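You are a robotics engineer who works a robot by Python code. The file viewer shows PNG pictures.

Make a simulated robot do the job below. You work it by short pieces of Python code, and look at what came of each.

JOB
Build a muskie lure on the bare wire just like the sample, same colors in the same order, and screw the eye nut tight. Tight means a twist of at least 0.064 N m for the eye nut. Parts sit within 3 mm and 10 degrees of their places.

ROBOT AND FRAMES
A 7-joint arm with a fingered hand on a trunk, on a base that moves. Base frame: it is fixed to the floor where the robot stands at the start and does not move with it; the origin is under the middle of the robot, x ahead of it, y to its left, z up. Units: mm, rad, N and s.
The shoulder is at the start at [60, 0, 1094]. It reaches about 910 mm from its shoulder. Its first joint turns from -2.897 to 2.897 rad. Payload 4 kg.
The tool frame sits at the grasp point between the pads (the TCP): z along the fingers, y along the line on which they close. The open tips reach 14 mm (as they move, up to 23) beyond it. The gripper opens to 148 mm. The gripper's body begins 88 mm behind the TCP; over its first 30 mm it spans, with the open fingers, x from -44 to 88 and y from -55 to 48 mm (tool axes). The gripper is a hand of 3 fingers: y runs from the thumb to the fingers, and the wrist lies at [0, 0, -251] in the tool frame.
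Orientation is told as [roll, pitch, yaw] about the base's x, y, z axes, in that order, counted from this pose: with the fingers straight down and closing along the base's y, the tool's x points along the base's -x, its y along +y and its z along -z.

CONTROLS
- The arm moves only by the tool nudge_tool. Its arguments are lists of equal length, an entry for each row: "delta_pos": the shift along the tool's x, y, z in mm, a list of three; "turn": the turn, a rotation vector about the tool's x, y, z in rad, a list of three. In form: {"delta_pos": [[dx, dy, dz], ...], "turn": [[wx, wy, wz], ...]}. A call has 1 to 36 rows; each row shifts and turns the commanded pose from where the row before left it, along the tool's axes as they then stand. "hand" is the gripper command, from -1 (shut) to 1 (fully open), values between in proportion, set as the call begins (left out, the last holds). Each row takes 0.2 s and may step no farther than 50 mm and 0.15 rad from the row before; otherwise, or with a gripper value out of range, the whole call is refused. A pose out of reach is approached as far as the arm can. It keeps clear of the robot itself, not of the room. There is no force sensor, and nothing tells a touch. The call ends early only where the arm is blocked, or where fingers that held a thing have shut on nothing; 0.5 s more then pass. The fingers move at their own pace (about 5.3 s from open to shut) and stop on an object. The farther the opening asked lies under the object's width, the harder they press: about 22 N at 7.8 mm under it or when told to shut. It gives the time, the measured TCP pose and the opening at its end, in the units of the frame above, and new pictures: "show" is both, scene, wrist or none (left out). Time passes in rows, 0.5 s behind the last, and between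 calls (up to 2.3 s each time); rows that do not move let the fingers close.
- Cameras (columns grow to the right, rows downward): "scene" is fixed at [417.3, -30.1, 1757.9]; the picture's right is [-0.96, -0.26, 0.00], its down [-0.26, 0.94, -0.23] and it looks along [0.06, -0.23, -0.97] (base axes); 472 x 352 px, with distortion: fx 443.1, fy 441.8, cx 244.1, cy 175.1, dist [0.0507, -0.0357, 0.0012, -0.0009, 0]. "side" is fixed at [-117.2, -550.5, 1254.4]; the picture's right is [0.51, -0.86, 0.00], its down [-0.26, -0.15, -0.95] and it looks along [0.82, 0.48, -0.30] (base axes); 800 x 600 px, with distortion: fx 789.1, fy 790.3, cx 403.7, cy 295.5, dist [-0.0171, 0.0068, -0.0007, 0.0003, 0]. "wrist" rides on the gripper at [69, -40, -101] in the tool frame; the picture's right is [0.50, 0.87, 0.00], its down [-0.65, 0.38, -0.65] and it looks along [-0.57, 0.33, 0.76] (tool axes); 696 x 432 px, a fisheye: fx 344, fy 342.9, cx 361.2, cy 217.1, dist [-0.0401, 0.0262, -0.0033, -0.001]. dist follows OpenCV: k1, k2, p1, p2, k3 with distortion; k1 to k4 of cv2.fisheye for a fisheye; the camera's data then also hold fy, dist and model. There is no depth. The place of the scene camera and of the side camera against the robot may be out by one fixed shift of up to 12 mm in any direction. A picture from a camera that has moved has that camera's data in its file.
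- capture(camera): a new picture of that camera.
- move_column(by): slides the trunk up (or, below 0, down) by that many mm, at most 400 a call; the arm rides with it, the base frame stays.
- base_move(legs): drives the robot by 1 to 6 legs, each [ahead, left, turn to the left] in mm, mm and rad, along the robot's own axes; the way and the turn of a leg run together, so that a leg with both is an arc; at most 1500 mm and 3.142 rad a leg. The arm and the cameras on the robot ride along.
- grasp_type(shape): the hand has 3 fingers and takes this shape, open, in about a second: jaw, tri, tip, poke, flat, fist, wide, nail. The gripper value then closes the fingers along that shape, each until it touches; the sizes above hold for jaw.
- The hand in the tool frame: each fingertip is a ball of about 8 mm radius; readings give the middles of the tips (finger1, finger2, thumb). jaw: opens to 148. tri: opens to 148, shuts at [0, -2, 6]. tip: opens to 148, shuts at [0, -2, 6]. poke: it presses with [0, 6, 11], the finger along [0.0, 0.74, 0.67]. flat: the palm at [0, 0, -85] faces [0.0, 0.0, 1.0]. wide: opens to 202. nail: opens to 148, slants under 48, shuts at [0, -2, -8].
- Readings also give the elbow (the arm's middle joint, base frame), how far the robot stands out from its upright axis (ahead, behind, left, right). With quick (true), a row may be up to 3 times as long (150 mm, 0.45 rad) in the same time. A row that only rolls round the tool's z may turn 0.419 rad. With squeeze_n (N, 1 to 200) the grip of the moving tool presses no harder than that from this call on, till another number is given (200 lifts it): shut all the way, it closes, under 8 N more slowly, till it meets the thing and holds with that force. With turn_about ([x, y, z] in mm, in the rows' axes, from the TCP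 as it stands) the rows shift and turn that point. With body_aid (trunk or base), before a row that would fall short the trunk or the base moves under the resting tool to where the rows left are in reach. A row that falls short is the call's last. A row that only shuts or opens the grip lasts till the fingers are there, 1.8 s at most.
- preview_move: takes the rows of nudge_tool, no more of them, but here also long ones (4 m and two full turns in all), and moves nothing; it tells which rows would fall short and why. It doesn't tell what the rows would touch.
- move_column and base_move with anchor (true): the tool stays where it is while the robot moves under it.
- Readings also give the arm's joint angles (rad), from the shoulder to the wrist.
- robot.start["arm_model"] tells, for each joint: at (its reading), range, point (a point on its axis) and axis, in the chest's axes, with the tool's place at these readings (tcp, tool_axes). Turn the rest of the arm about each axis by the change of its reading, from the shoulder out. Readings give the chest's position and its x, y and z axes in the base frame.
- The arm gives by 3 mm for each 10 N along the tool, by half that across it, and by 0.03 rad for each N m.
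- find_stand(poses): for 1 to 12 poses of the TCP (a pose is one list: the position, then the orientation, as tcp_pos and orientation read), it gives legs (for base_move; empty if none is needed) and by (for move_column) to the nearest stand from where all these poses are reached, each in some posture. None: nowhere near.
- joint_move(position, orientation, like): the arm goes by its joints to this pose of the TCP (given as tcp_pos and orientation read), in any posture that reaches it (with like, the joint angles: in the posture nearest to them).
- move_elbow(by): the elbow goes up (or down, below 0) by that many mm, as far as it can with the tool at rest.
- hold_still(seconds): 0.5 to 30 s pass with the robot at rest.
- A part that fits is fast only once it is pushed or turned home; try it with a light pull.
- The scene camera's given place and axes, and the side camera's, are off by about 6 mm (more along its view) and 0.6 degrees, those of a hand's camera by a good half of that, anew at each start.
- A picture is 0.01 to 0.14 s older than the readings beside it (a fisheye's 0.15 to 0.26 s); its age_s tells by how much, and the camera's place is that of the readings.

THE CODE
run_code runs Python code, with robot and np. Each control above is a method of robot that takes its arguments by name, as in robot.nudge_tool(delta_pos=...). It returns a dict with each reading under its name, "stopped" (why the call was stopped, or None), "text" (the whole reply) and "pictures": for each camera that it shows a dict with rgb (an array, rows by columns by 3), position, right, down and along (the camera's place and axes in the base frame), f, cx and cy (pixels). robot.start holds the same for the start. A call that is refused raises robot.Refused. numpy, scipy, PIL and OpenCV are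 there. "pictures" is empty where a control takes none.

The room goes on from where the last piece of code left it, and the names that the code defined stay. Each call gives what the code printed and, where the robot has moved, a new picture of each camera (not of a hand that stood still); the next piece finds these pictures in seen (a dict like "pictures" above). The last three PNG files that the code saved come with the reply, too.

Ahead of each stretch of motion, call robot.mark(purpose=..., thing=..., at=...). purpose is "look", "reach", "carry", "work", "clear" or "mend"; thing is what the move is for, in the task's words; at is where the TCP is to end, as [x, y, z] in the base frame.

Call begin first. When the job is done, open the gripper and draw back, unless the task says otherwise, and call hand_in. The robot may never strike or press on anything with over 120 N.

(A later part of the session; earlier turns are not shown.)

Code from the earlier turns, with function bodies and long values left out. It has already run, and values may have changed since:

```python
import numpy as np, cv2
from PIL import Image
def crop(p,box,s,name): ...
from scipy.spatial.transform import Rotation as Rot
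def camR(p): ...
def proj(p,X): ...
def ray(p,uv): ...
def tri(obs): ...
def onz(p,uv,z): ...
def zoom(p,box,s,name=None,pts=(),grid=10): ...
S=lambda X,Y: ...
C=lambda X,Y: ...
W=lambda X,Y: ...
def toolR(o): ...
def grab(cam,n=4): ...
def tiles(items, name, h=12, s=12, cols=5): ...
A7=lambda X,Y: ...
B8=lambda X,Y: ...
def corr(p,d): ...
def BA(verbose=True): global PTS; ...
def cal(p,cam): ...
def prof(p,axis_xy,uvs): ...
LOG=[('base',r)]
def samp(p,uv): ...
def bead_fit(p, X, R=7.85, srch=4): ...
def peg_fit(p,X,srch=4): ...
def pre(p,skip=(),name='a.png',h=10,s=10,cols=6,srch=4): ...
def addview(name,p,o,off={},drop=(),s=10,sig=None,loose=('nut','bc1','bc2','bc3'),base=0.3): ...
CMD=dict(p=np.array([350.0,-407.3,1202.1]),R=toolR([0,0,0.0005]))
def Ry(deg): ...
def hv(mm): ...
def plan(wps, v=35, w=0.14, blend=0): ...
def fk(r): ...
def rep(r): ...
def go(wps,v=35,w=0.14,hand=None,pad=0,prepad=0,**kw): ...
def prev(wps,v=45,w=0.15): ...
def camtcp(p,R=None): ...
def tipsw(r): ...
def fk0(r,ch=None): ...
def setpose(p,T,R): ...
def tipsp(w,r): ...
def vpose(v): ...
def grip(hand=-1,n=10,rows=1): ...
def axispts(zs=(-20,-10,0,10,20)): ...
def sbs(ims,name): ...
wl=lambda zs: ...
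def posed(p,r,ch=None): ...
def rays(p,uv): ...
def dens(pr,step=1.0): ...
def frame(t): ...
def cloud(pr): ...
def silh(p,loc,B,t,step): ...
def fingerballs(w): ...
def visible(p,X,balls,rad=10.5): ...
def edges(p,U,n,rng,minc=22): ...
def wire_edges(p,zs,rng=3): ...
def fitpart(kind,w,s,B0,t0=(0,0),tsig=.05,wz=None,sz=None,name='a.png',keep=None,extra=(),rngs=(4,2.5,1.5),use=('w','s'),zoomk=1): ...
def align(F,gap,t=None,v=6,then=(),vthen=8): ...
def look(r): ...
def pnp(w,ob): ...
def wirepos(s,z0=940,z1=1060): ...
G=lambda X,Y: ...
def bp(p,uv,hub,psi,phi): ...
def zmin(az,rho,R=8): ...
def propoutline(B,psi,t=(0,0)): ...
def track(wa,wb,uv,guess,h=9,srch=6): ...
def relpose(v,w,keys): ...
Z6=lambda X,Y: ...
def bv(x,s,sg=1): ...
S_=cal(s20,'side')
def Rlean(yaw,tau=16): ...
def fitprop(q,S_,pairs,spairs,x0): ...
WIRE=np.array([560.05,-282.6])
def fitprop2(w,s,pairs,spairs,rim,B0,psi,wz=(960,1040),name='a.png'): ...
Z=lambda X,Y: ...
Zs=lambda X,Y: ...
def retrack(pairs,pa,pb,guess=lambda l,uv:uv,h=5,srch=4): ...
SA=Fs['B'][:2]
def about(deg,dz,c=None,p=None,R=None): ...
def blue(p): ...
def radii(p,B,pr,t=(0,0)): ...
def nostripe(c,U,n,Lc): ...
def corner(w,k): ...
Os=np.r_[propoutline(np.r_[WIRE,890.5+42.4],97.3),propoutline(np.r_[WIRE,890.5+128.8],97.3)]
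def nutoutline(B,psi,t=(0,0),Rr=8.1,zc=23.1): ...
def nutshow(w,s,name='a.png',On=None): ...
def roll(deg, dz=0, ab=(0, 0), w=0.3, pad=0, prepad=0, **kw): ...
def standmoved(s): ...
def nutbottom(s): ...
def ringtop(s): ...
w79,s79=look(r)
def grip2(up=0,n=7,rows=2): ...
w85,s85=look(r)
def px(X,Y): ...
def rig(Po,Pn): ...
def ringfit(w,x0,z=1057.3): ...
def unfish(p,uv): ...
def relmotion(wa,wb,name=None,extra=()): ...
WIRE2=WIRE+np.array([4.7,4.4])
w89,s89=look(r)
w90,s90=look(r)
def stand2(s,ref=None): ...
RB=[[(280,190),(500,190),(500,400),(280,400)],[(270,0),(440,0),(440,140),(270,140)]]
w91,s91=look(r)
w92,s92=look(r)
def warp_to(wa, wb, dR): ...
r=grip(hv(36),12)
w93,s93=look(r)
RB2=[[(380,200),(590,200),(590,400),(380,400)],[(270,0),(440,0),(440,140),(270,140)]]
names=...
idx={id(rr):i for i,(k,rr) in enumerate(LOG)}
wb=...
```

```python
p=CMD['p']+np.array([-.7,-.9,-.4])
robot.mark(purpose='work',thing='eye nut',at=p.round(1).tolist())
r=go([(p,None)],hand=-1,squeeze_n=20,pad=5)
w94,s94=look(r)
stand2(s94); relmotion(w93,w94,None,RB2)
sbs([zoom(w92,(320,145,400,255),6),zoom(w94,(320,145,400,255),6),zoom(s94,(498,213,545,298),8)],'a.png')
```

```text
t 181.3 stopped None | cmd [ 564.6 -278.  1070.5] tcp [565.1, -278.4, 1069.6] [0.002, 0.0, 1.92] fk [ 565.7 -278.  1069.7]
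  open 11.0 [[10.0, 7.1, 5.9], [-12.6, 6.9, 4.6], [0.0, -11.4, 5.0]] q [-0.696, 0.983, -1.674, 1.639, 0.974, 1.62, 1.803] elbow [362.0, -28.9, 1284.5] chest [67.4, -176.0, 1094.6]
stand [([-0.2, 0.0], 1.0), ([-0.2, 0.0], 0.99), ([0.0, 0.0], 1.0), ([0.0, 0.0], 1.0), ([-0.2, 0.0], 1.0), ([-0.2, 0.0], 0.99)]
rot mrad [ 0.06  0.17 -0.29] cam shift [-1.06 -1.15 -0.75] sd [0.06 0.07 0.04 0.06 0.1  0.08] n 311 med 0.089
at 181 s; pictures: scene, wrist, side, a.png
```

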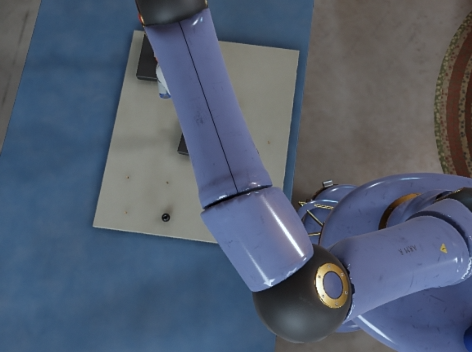

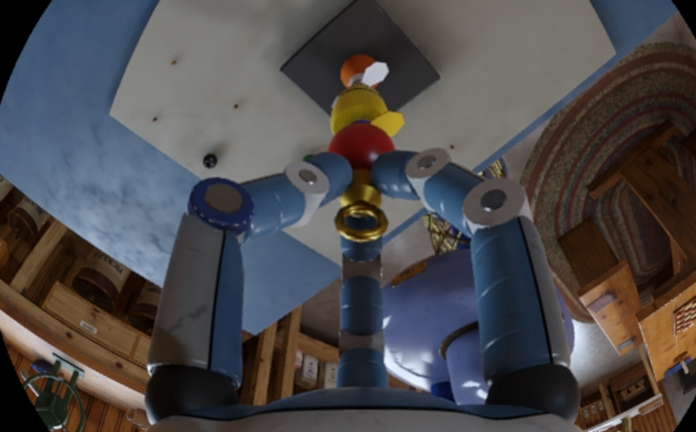

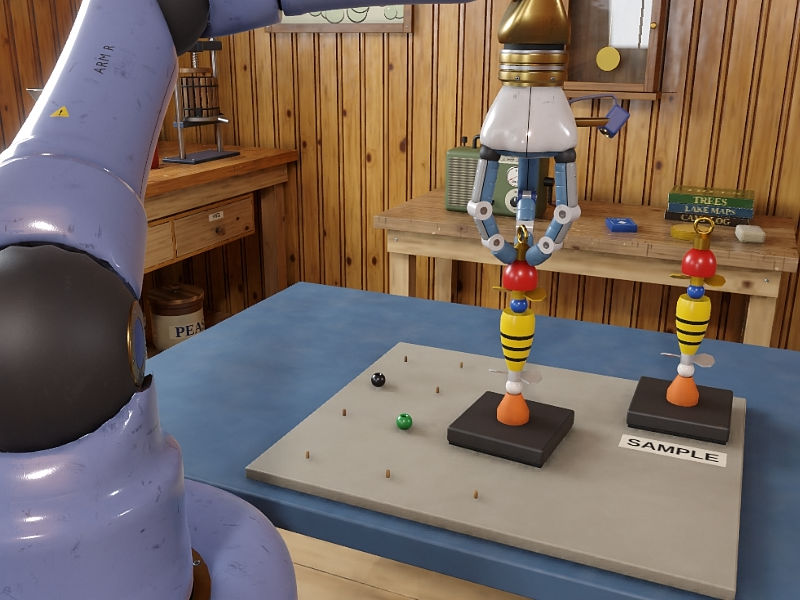

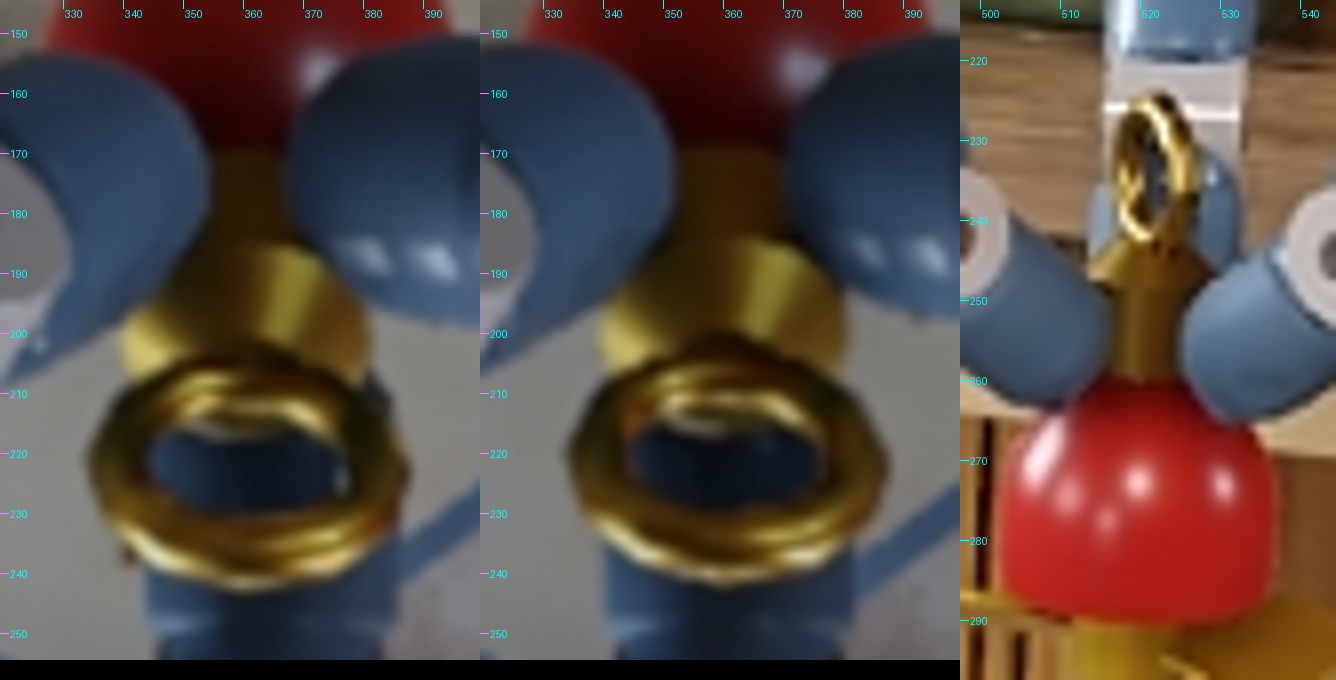

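```python
r=roll(30,0.8,(-.4,0),w=.1,prepad=1,pad=3)
w95,s95=look(r)
stand2(s95)
sbs([zoom(w94,(320,145,400,255),6),zoom(w95,(320,145,400,255),6)],'a.png')
sbs([zoom(s94,(488,213,550,305),9),zoom(s95,(488,213,550,305),9)],'b.png')
def yawerr(rr):
    c=rr['cmd'][1]; yc=np.arctan2(-c[0,1],c[1,1]); T,Rf=fk0(rr,np.array(rr['chest position'])); yf=np.arctan2(-Rf[0,1],Rf[1,1])
    print('yaw err mrad read',round(((rr['orientation'][2]-yc+np.pi)%(2*np.pi)-np.pi)*1e3,1),'fk',round(((yf-yc+np.pi)%(2*np.pi)-np.pi)*1e3,1))
yawerr(r)
```

```text
t 184.0 stopped None | cmd [ 564.4 -278.  1069.7] tcp [566.1, -279.5, 1068.7] [-0.003, 0.002, 1.4] fk [ 565.5 -278.7 1069.5]
  open 10.3 [[10.5, 3.4, 6.1], [-11.6, 8.0, 4.5], [0.1, -10.7, 4.6]] q [-0.688, 1.058, -1.745, 1.646, 1.044, 1.681, 2.279] elbow [374.2, -17.8, 1263.9] chest [67.4, -176.3, 1094.3]
stand [([-0.4, 0.2], 0.99), ([-0.4, 0.0], 0.99), ([0.0, 0.0], 1.0), ([0.0, 0.0], 1.0), ([-0.2, 0.0], 1.0), ([-0.2, 0.0], 0.99)]
yaw err mrad read 3.7 fk 2.8
at 184 s; pictures: scene, wrist, side, a.png, b.png
```

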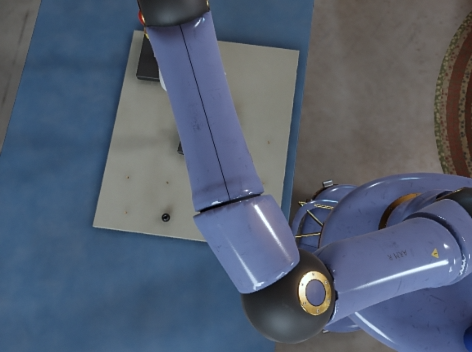

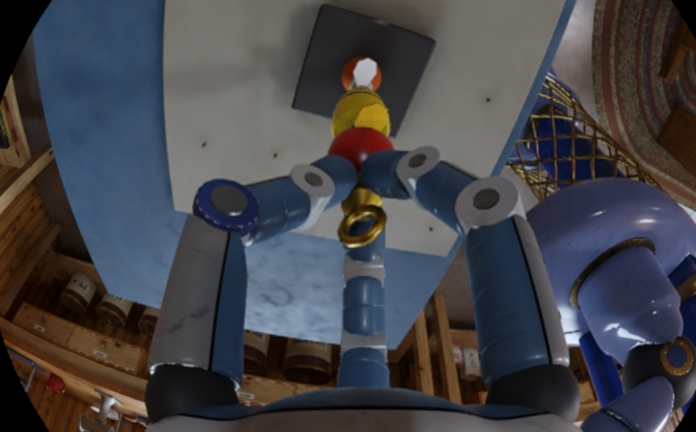

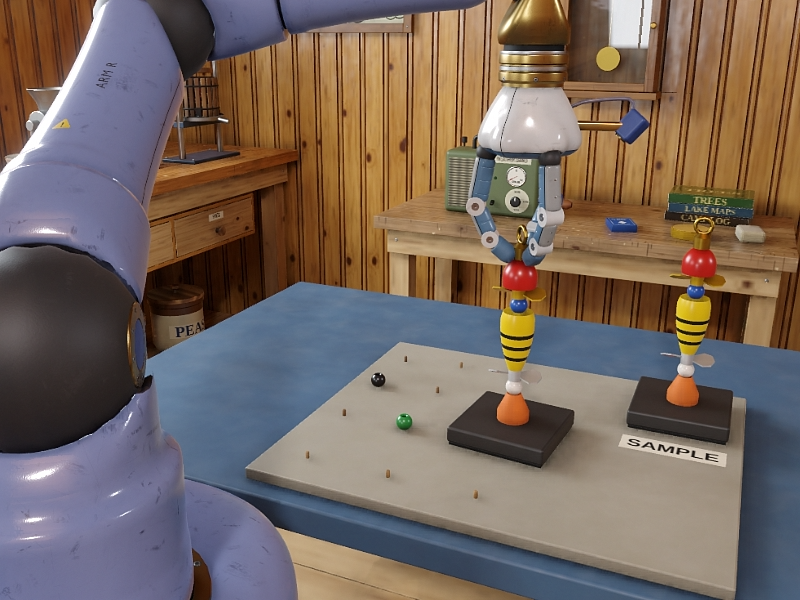

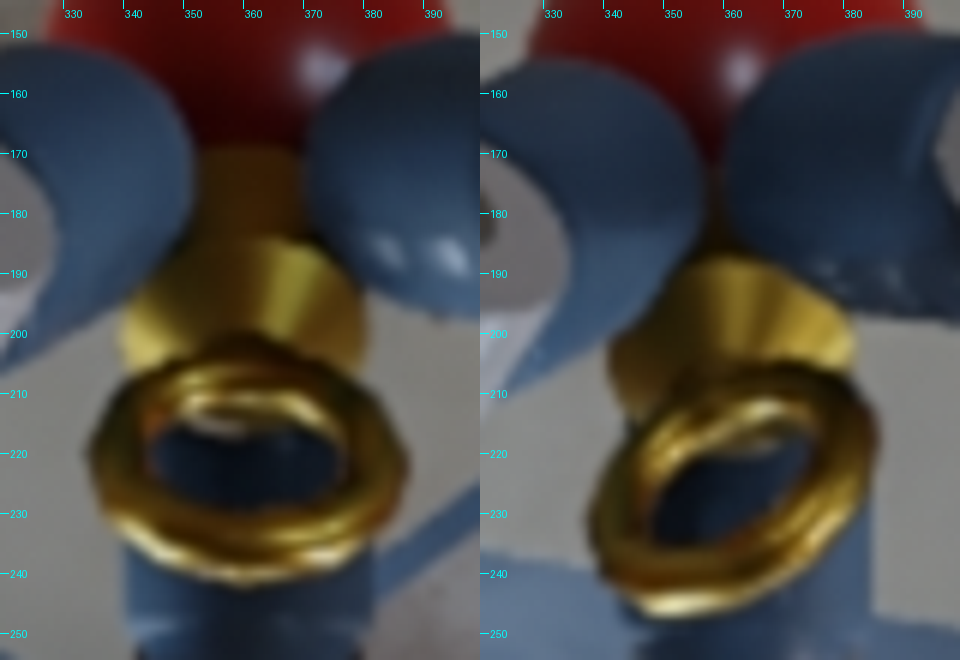

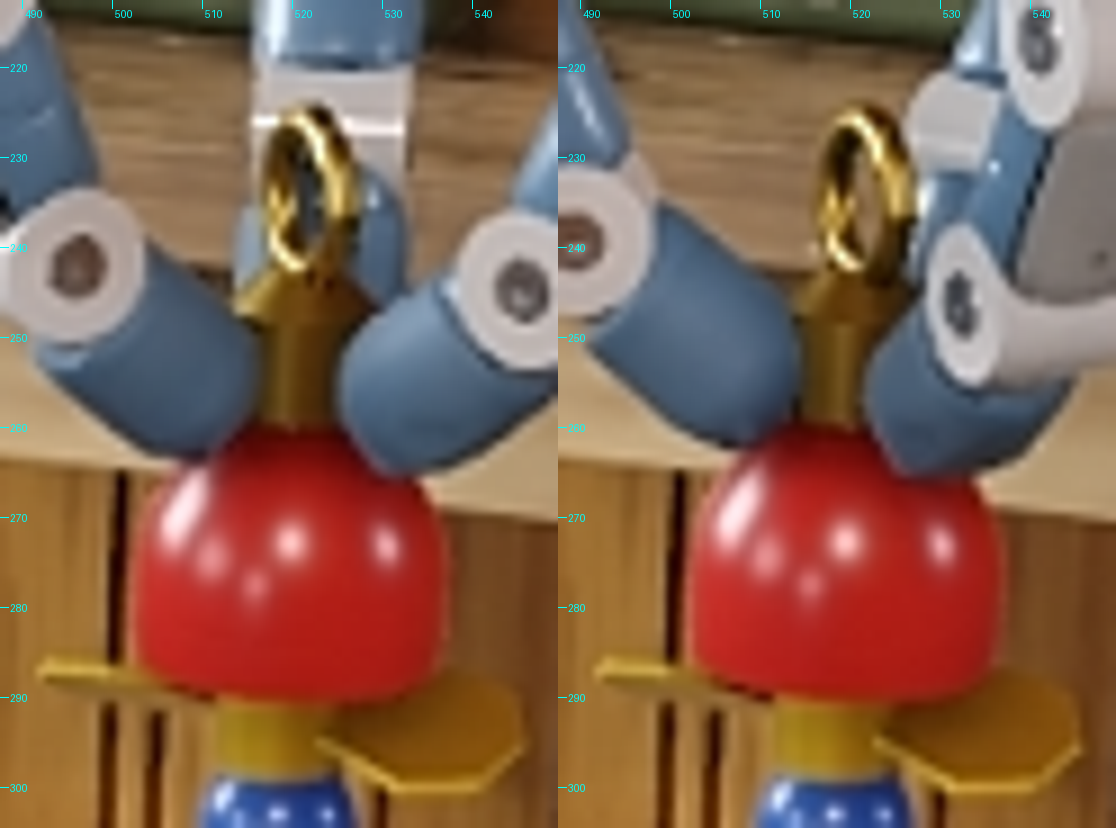

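```python
robot.mark(purpose='clear',thing='eye nut',at=[480,-250,1170])
r=grip(hv(40),20)
w96,s96=look(r)
relmotion(w95,w96,None,[[(520,170),(696,170),(696,432),(520,432)],[(280,0),(445,0),(445,140),(280,140)]]); stand2(s96); yawerr(r)
sbs([zoom(s93,(498,213,545,300),9),zoom(s96,(498,213,545,300),9),zoom(s96,(681,208,719,285),10)],'a.png')
```

```text
t 185.3 stopped None | cmd [ 564.4 -278.  1069.7] tcp [565.3, -277.3, 1068.7] [-0.003, 0.001, 1.402] fk [ 565.  -278.  1069.2]
  open 39.3 [[25.0, 13.9, 6.7], [-22.9, 14.2, 6.3], [-0.1, -27.5, 5.9]] q [-0.689, 1.058, -1.745, 1.648, 1.044, 1.681, 2.278] elbow [375.1, -16.8, 1265.6] chest [67.3, -175.9, 1094.3]
rot mrad [0.94 0.87 2.1 ] cam shift [ 0.34  1.33 -0.04] sd [0.1  0.06 0.04 0.08 0.1  0.09] n 249 med 0.08
stand [([-0.4, 0.0], 0.99), ([-0.4, 0.0], 0.99), ([-0.2, 0.0], 1.0), ([0.0, 0.0], 1.0), ([-0.4, 0.0], 1.0), ([-0.2, 0.0], 0.99)]
yaw err mrad read 5.7 fk 3.1
at 185 s; pictures: scene, wrist, side, a.png
```

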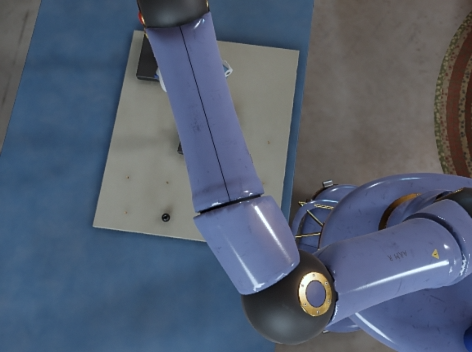

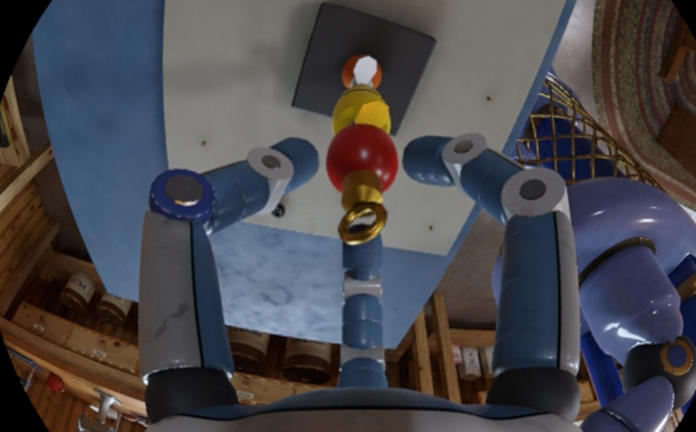

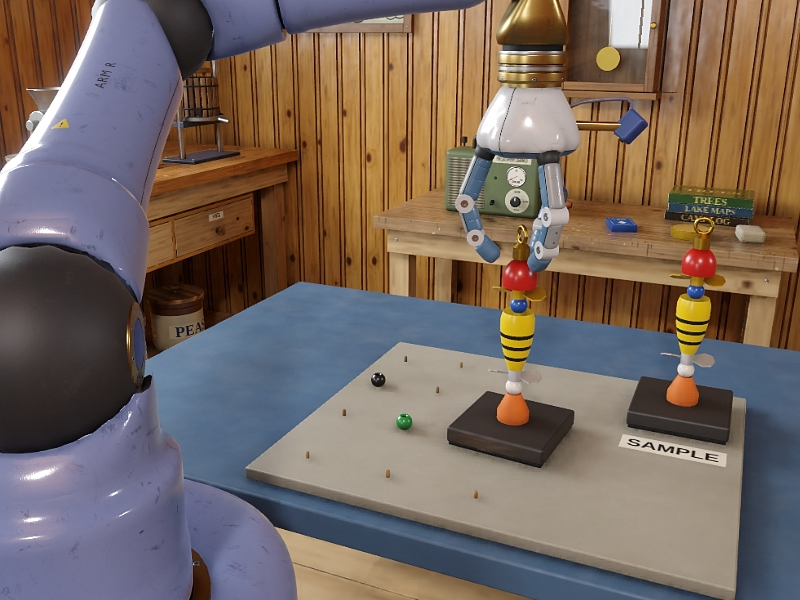

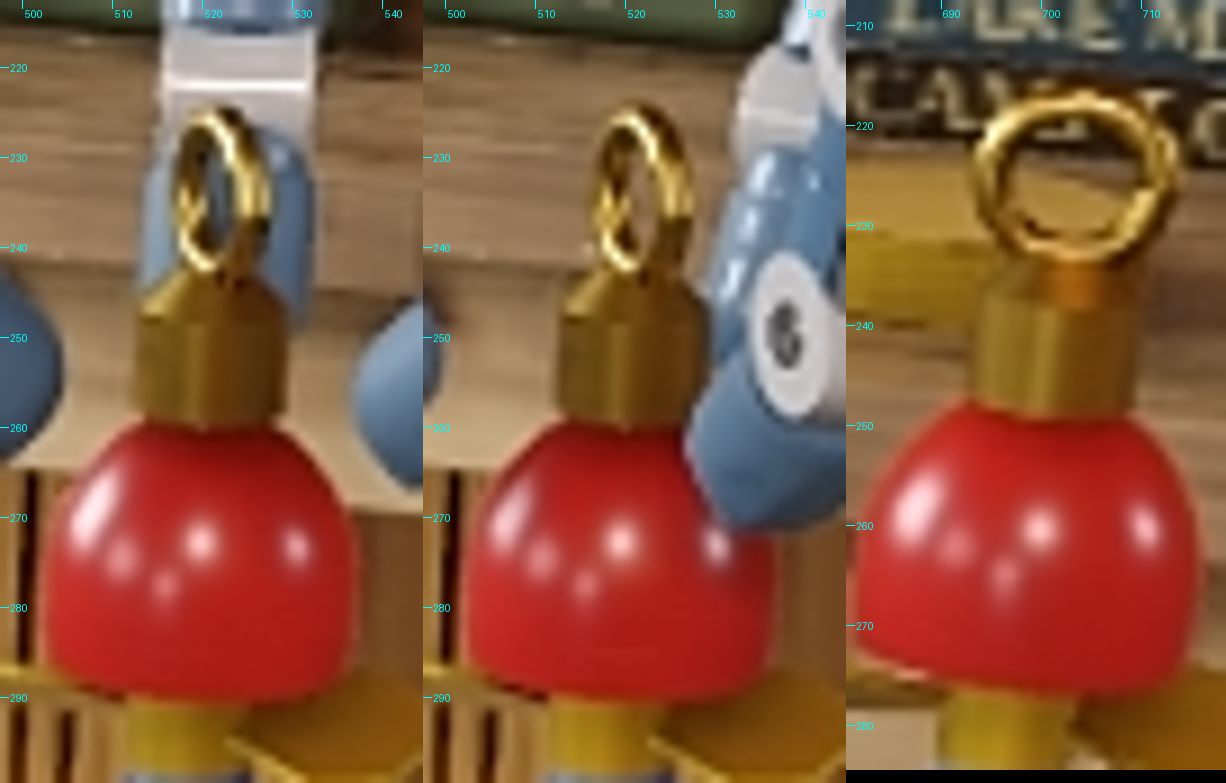

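```python
tk=[k for k in r if 'time' in k.lower()]; print(tk)
def tt(w): return w['r'][tk[0]] if tk else None
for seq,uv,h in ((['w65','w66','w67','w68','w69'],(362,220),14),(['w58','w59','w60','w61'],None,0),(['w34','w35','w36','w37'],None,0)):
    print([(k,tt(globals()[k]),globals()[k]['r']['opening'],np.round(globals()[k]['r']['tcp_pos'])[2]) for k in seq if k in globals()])
sbs([zoom(globals()[k],(330,150,395,255),4) for k in ('w65','w66','w67','w68','w70')],'a.png')
sbs([zoom(s95,(495,235,535,280),14),zoom(s96,(495,235,535,280),14)],'b.png')
sbs([zoom(s85,(510,220,535,250),14),zoom(s96,(507,218,532,248),14),zoom(s79,(510,220,535,250),14)],'c.png')
for a,b in (('w65','w66'),('w66','w67'),('w67','w68')):
    u,m=track(globals()[a],globals()[b],(362,212),(362,212),22,4); print(a,b,(u-[362,212]).round(1),round(m,2))
```

```text
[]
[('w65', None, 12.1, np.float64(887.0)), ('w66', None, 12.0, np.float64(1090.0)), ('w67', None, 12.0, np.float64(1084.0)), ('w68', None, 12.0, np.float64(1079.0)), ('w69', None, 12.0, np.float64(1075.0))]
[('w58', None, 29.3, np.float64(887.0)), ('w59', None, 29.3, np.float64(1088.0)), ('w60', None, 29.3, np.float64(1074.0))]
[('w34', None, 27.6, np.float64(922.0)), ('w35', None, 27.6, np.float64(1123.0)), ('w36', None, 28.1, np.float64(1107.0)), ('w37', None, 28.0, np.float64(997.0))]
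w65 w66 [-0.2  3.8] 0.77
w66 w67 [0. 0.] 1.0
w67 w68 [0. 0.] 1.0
at 185 s; pictures: a.png, b.png, c.png
```

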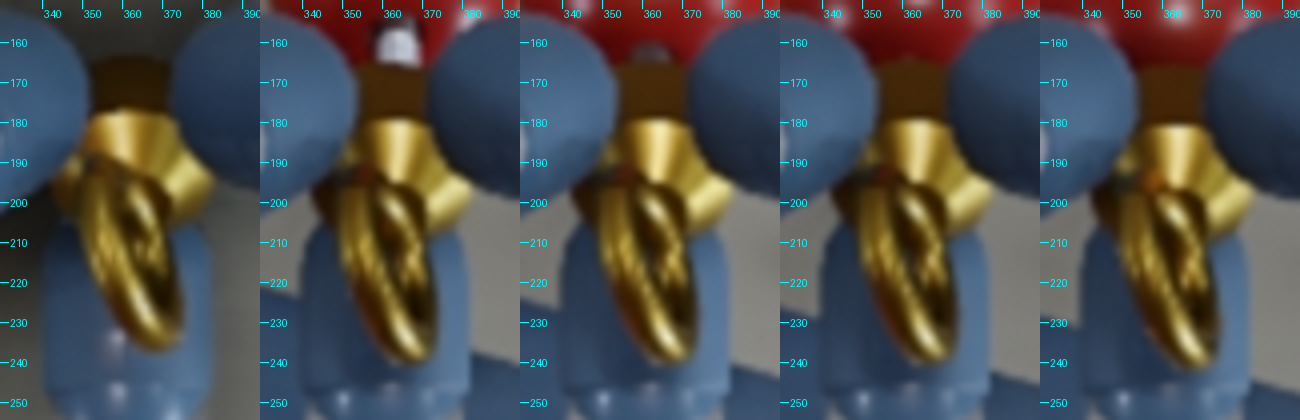

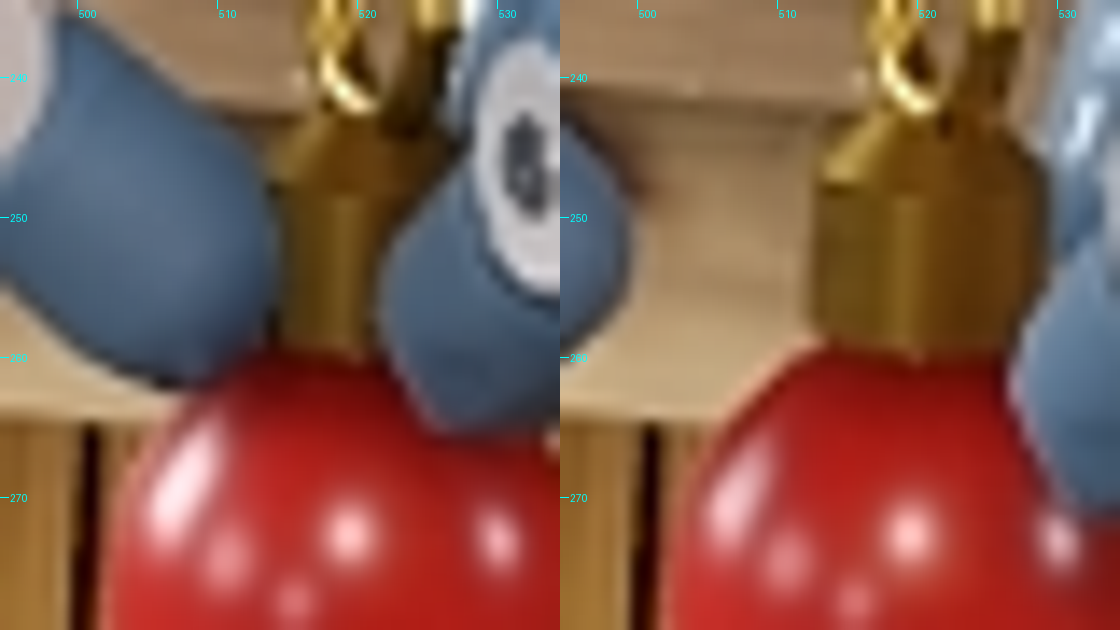

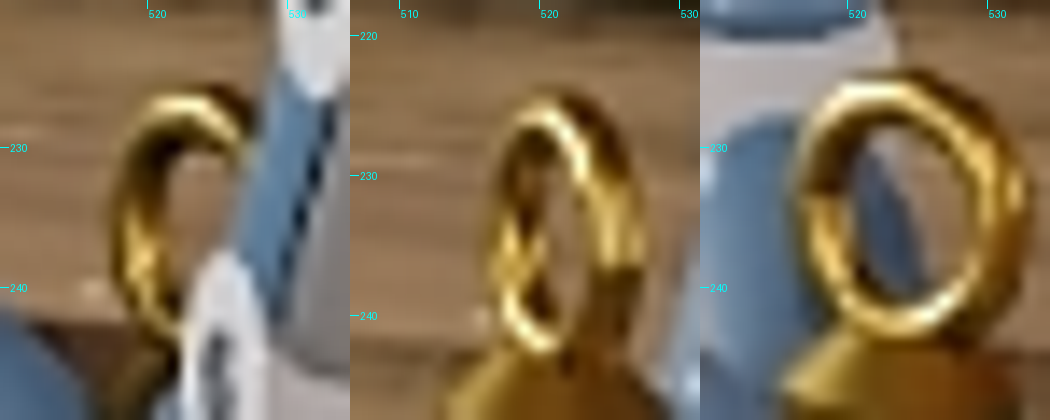

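```python
p0=CMD['p'].copy(); wps=[(p0+[0,0,50],None),(p0+[-15,5,80],None),(np.array([490,-252,1170.]),None)]
dp,tu,_,_=plan(wps,22,.14); pv=robot.preview_move(delta_pos=dp,turn=tu); print(pv['text'])
if 'every row is in reach' in pv['text']:
    robot.mark(purpose='clear',thing='eye nut',at=[490,-252,1170])
    r=go(wps,v=22,hand=hv(70),pad=1)
    w97,s97=look(r); stand2(s97)
    sbs([zoom(s97,(475,215,565,435),5),zoom(s97,(650,205,740,425),5)],'a.png')
    zoom(s97,(230,200,790,560),2,'b.png')
```

```text
every row is in reach
fingertips at the last pose, as now bent (base frame): [[472.0, -274.0, 1163.0], [481.0, -226.0, 1163.0], [518.0, -257.0, 1163.0]]
t 187.3 stopped None | cmd [ 490. -252. 1170.] tcp [489.7, -252.6, 1168.9] [-0.004, 0.001, 1.402] fk [ 489.6 -252.2 1170.2]
  open 68.6 [[37.1, 20.9, 6.2], [-37.3, 22.4, 6.1], [0.5, -43.1, 6.1]] q [-0.941, 0.817, -1.95, 1.693, 0.763, 1.751, 2.33] elbow [290.9, -4.3, 1335.6] chest [67.2, -175.9, 1094.7]
stand [([-0.4, 0.0], 0.99), ([-0.4, 0.0], 0.99), ([-0.2, 0.0], 1.0), ([0.0, 0.0], 1.0), ([-0.4, 0.0], 1.0), ([-0.2, 0.0], 0.99)]
at 187 s; pictures: scene, wrist, side, a.png, b.png
```

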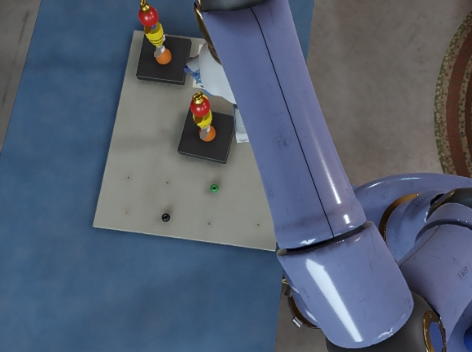

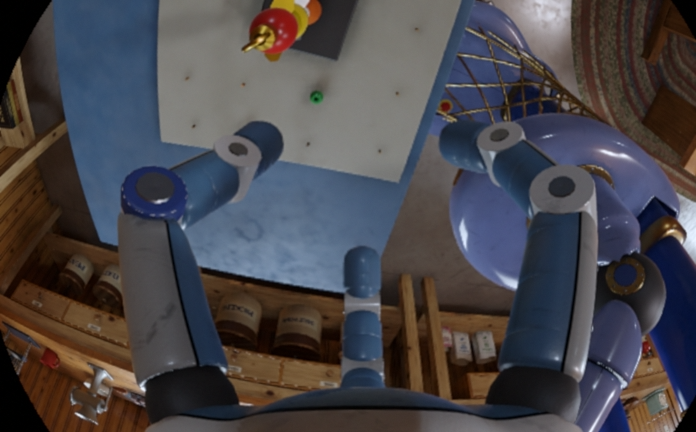

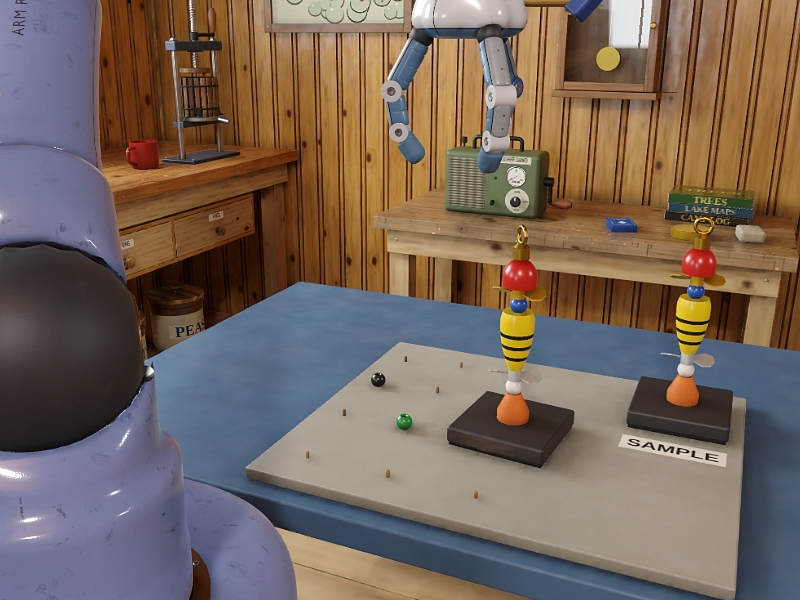

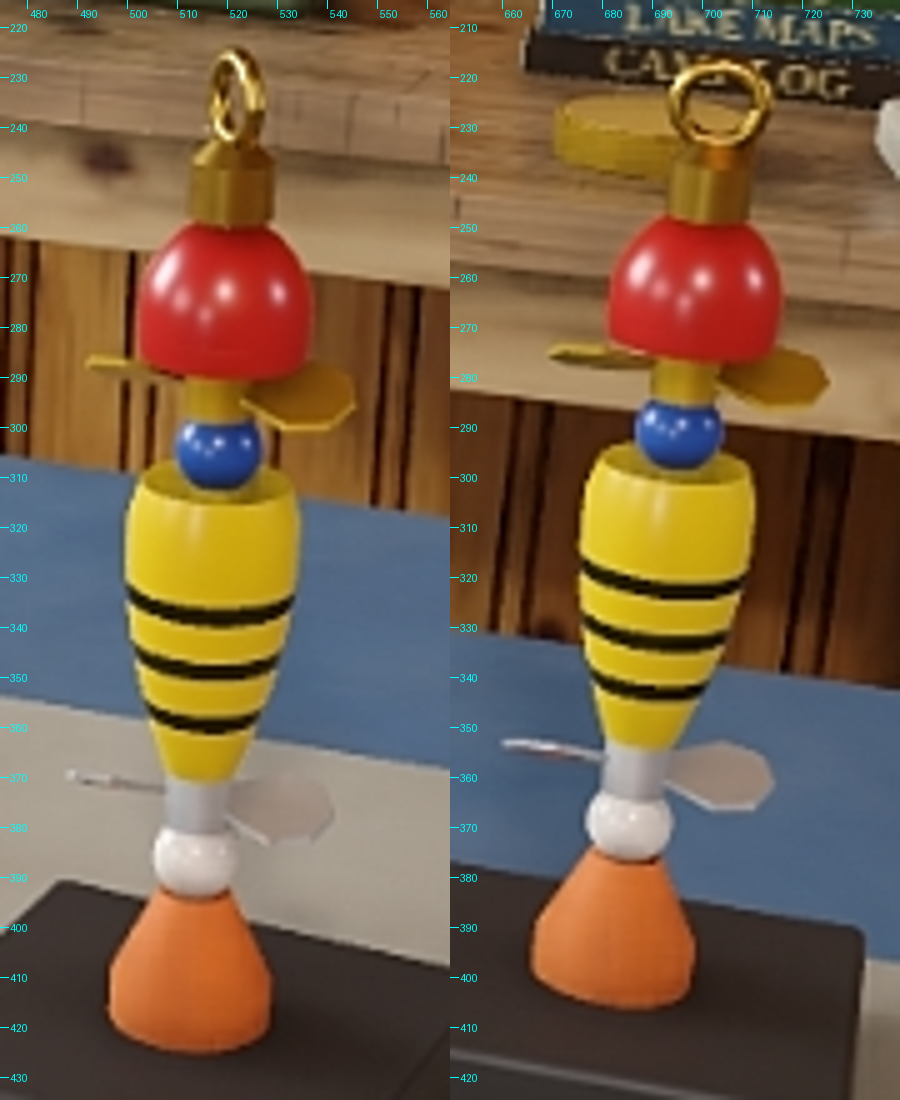

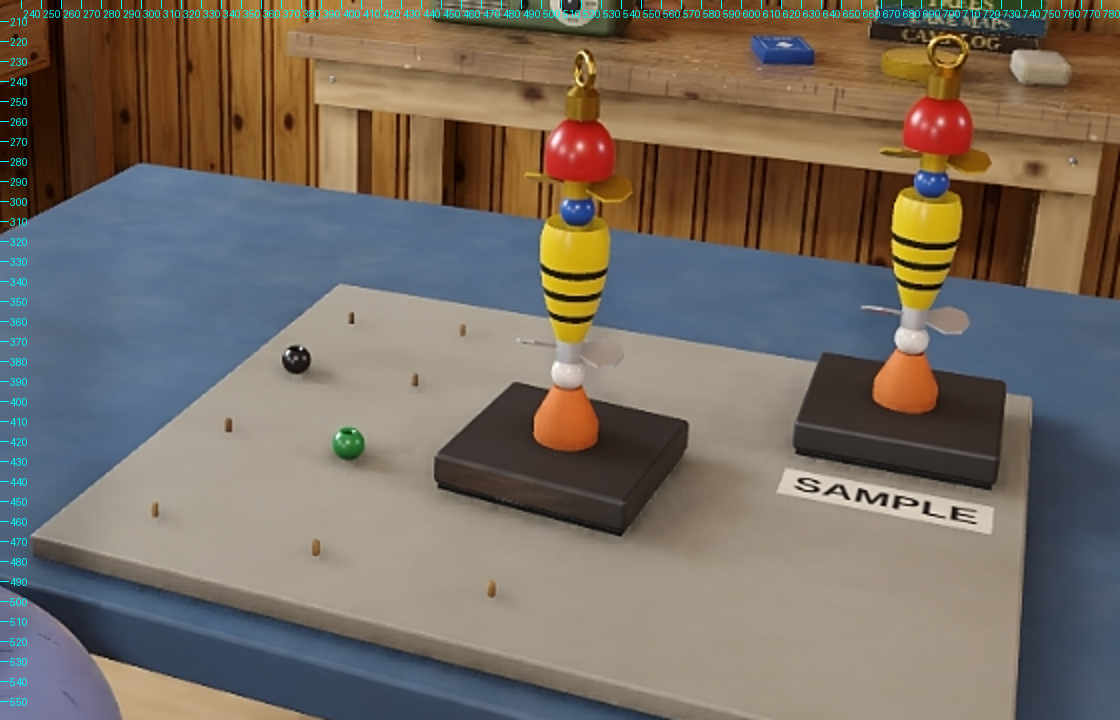

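```python
def bounds(s,ax):
    ax=np.array(ax[:2],float); d=np.array(S_['position'][:2])-ax; d/=np.linalg.norm(d); out=[]
    # front edges: (name, radius, guess z)
    for nm,rad,z0 in (('cone foot',16,889),('silver hub foot',6.5,933),('stripe',15.5,985),('gold hub foot',6.5,1019),('head foot',16,1030),('nut foot',8,1057)):
        zs=np.arange(z0-4,z0+4,.1); I=samp(s,proj(S_,np.c_[np.tile(ax+d*rad,(len(zs),1)),zs]))
        if nm=='stripe': wv=np.maximum(np.percentile(I.sum(1),40)-I.sum(1),0); out.append((nm,round(float((wv*zs).sum()/wv.sum()),1))); continue
        g=np.linalg.norm(np.gradient(I,axis=0),axis=1); g=np.maximum(g-.5*g.max(),0); out.append((nm,round(float((g*zs).sum()/g.sum()),1)))
    return out
W3=WIRE2+[0,.2]
for a,b in zip(bounds(s97,W3),bounds(s97,SA)): print(a[0],'mine',a[1],'sample',b[1],'diff',round(a[1]-b[1],1))
O2=(Os-np.r_[WIRE,0])@Rot.from_euler('z',-6.4,degrees=True).as_matrix().T+np.r_[W3,0]
sbs([zoom(s97,(483,275,553,390),8,pts=proj(S_,O2)),zoom(s97,(483,275,553,390),8,pts=proj(S_,Os+np.r_[W3-WIRE,0]))],'a.png')
```

```text
cone foot mine 890.7 sample 890.3 diff 0.4
silver hub foot mine 932.9 sample 932.5 diff 0.4
stripe mine 982.3 sample 982.5 diff -0.2
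gold hub foot mine 1016.1 sample 1017.1 diff -1.0
head foot mine 1029.9 sample 1031.2 diff -1.3
nut foot mine 1056.8 sample 1057.0 diff -0.2
at 187 s; pictures: a.png
```

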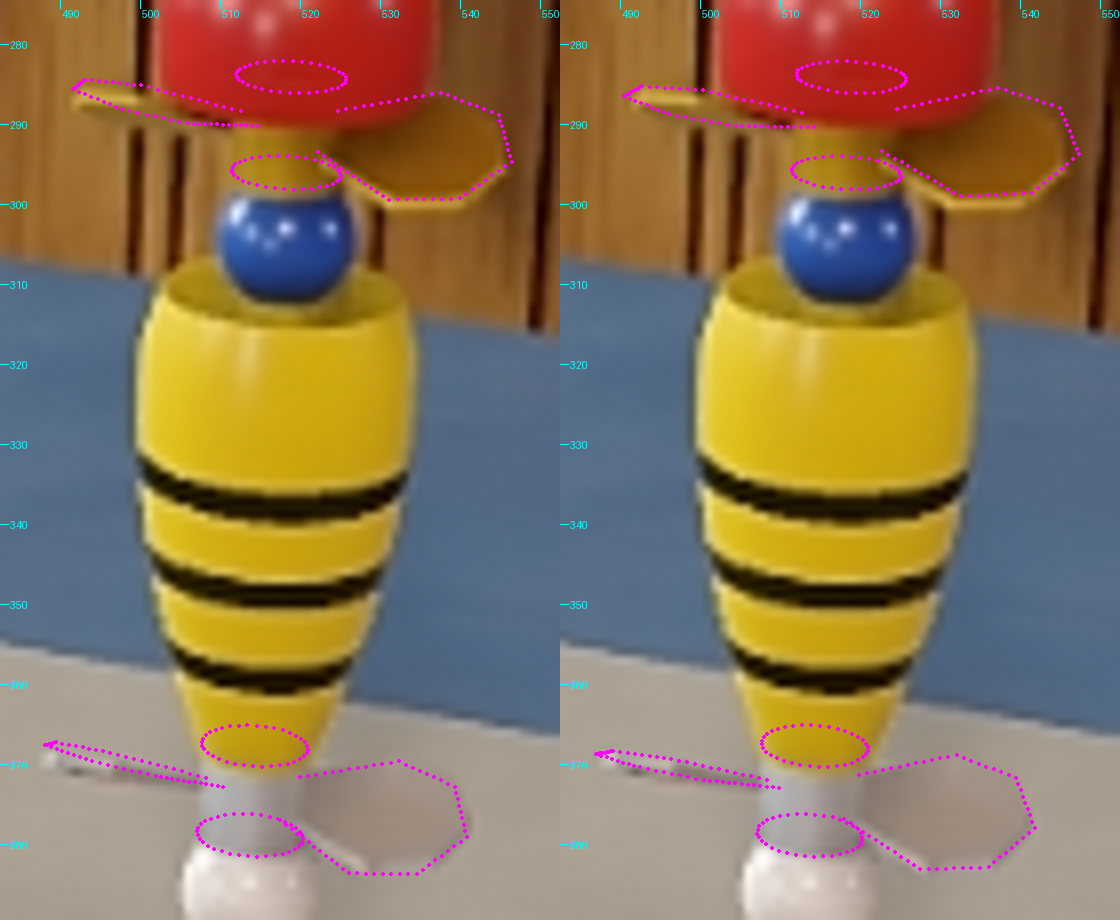

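Request:
hand_in()

```text
Handed in.
```

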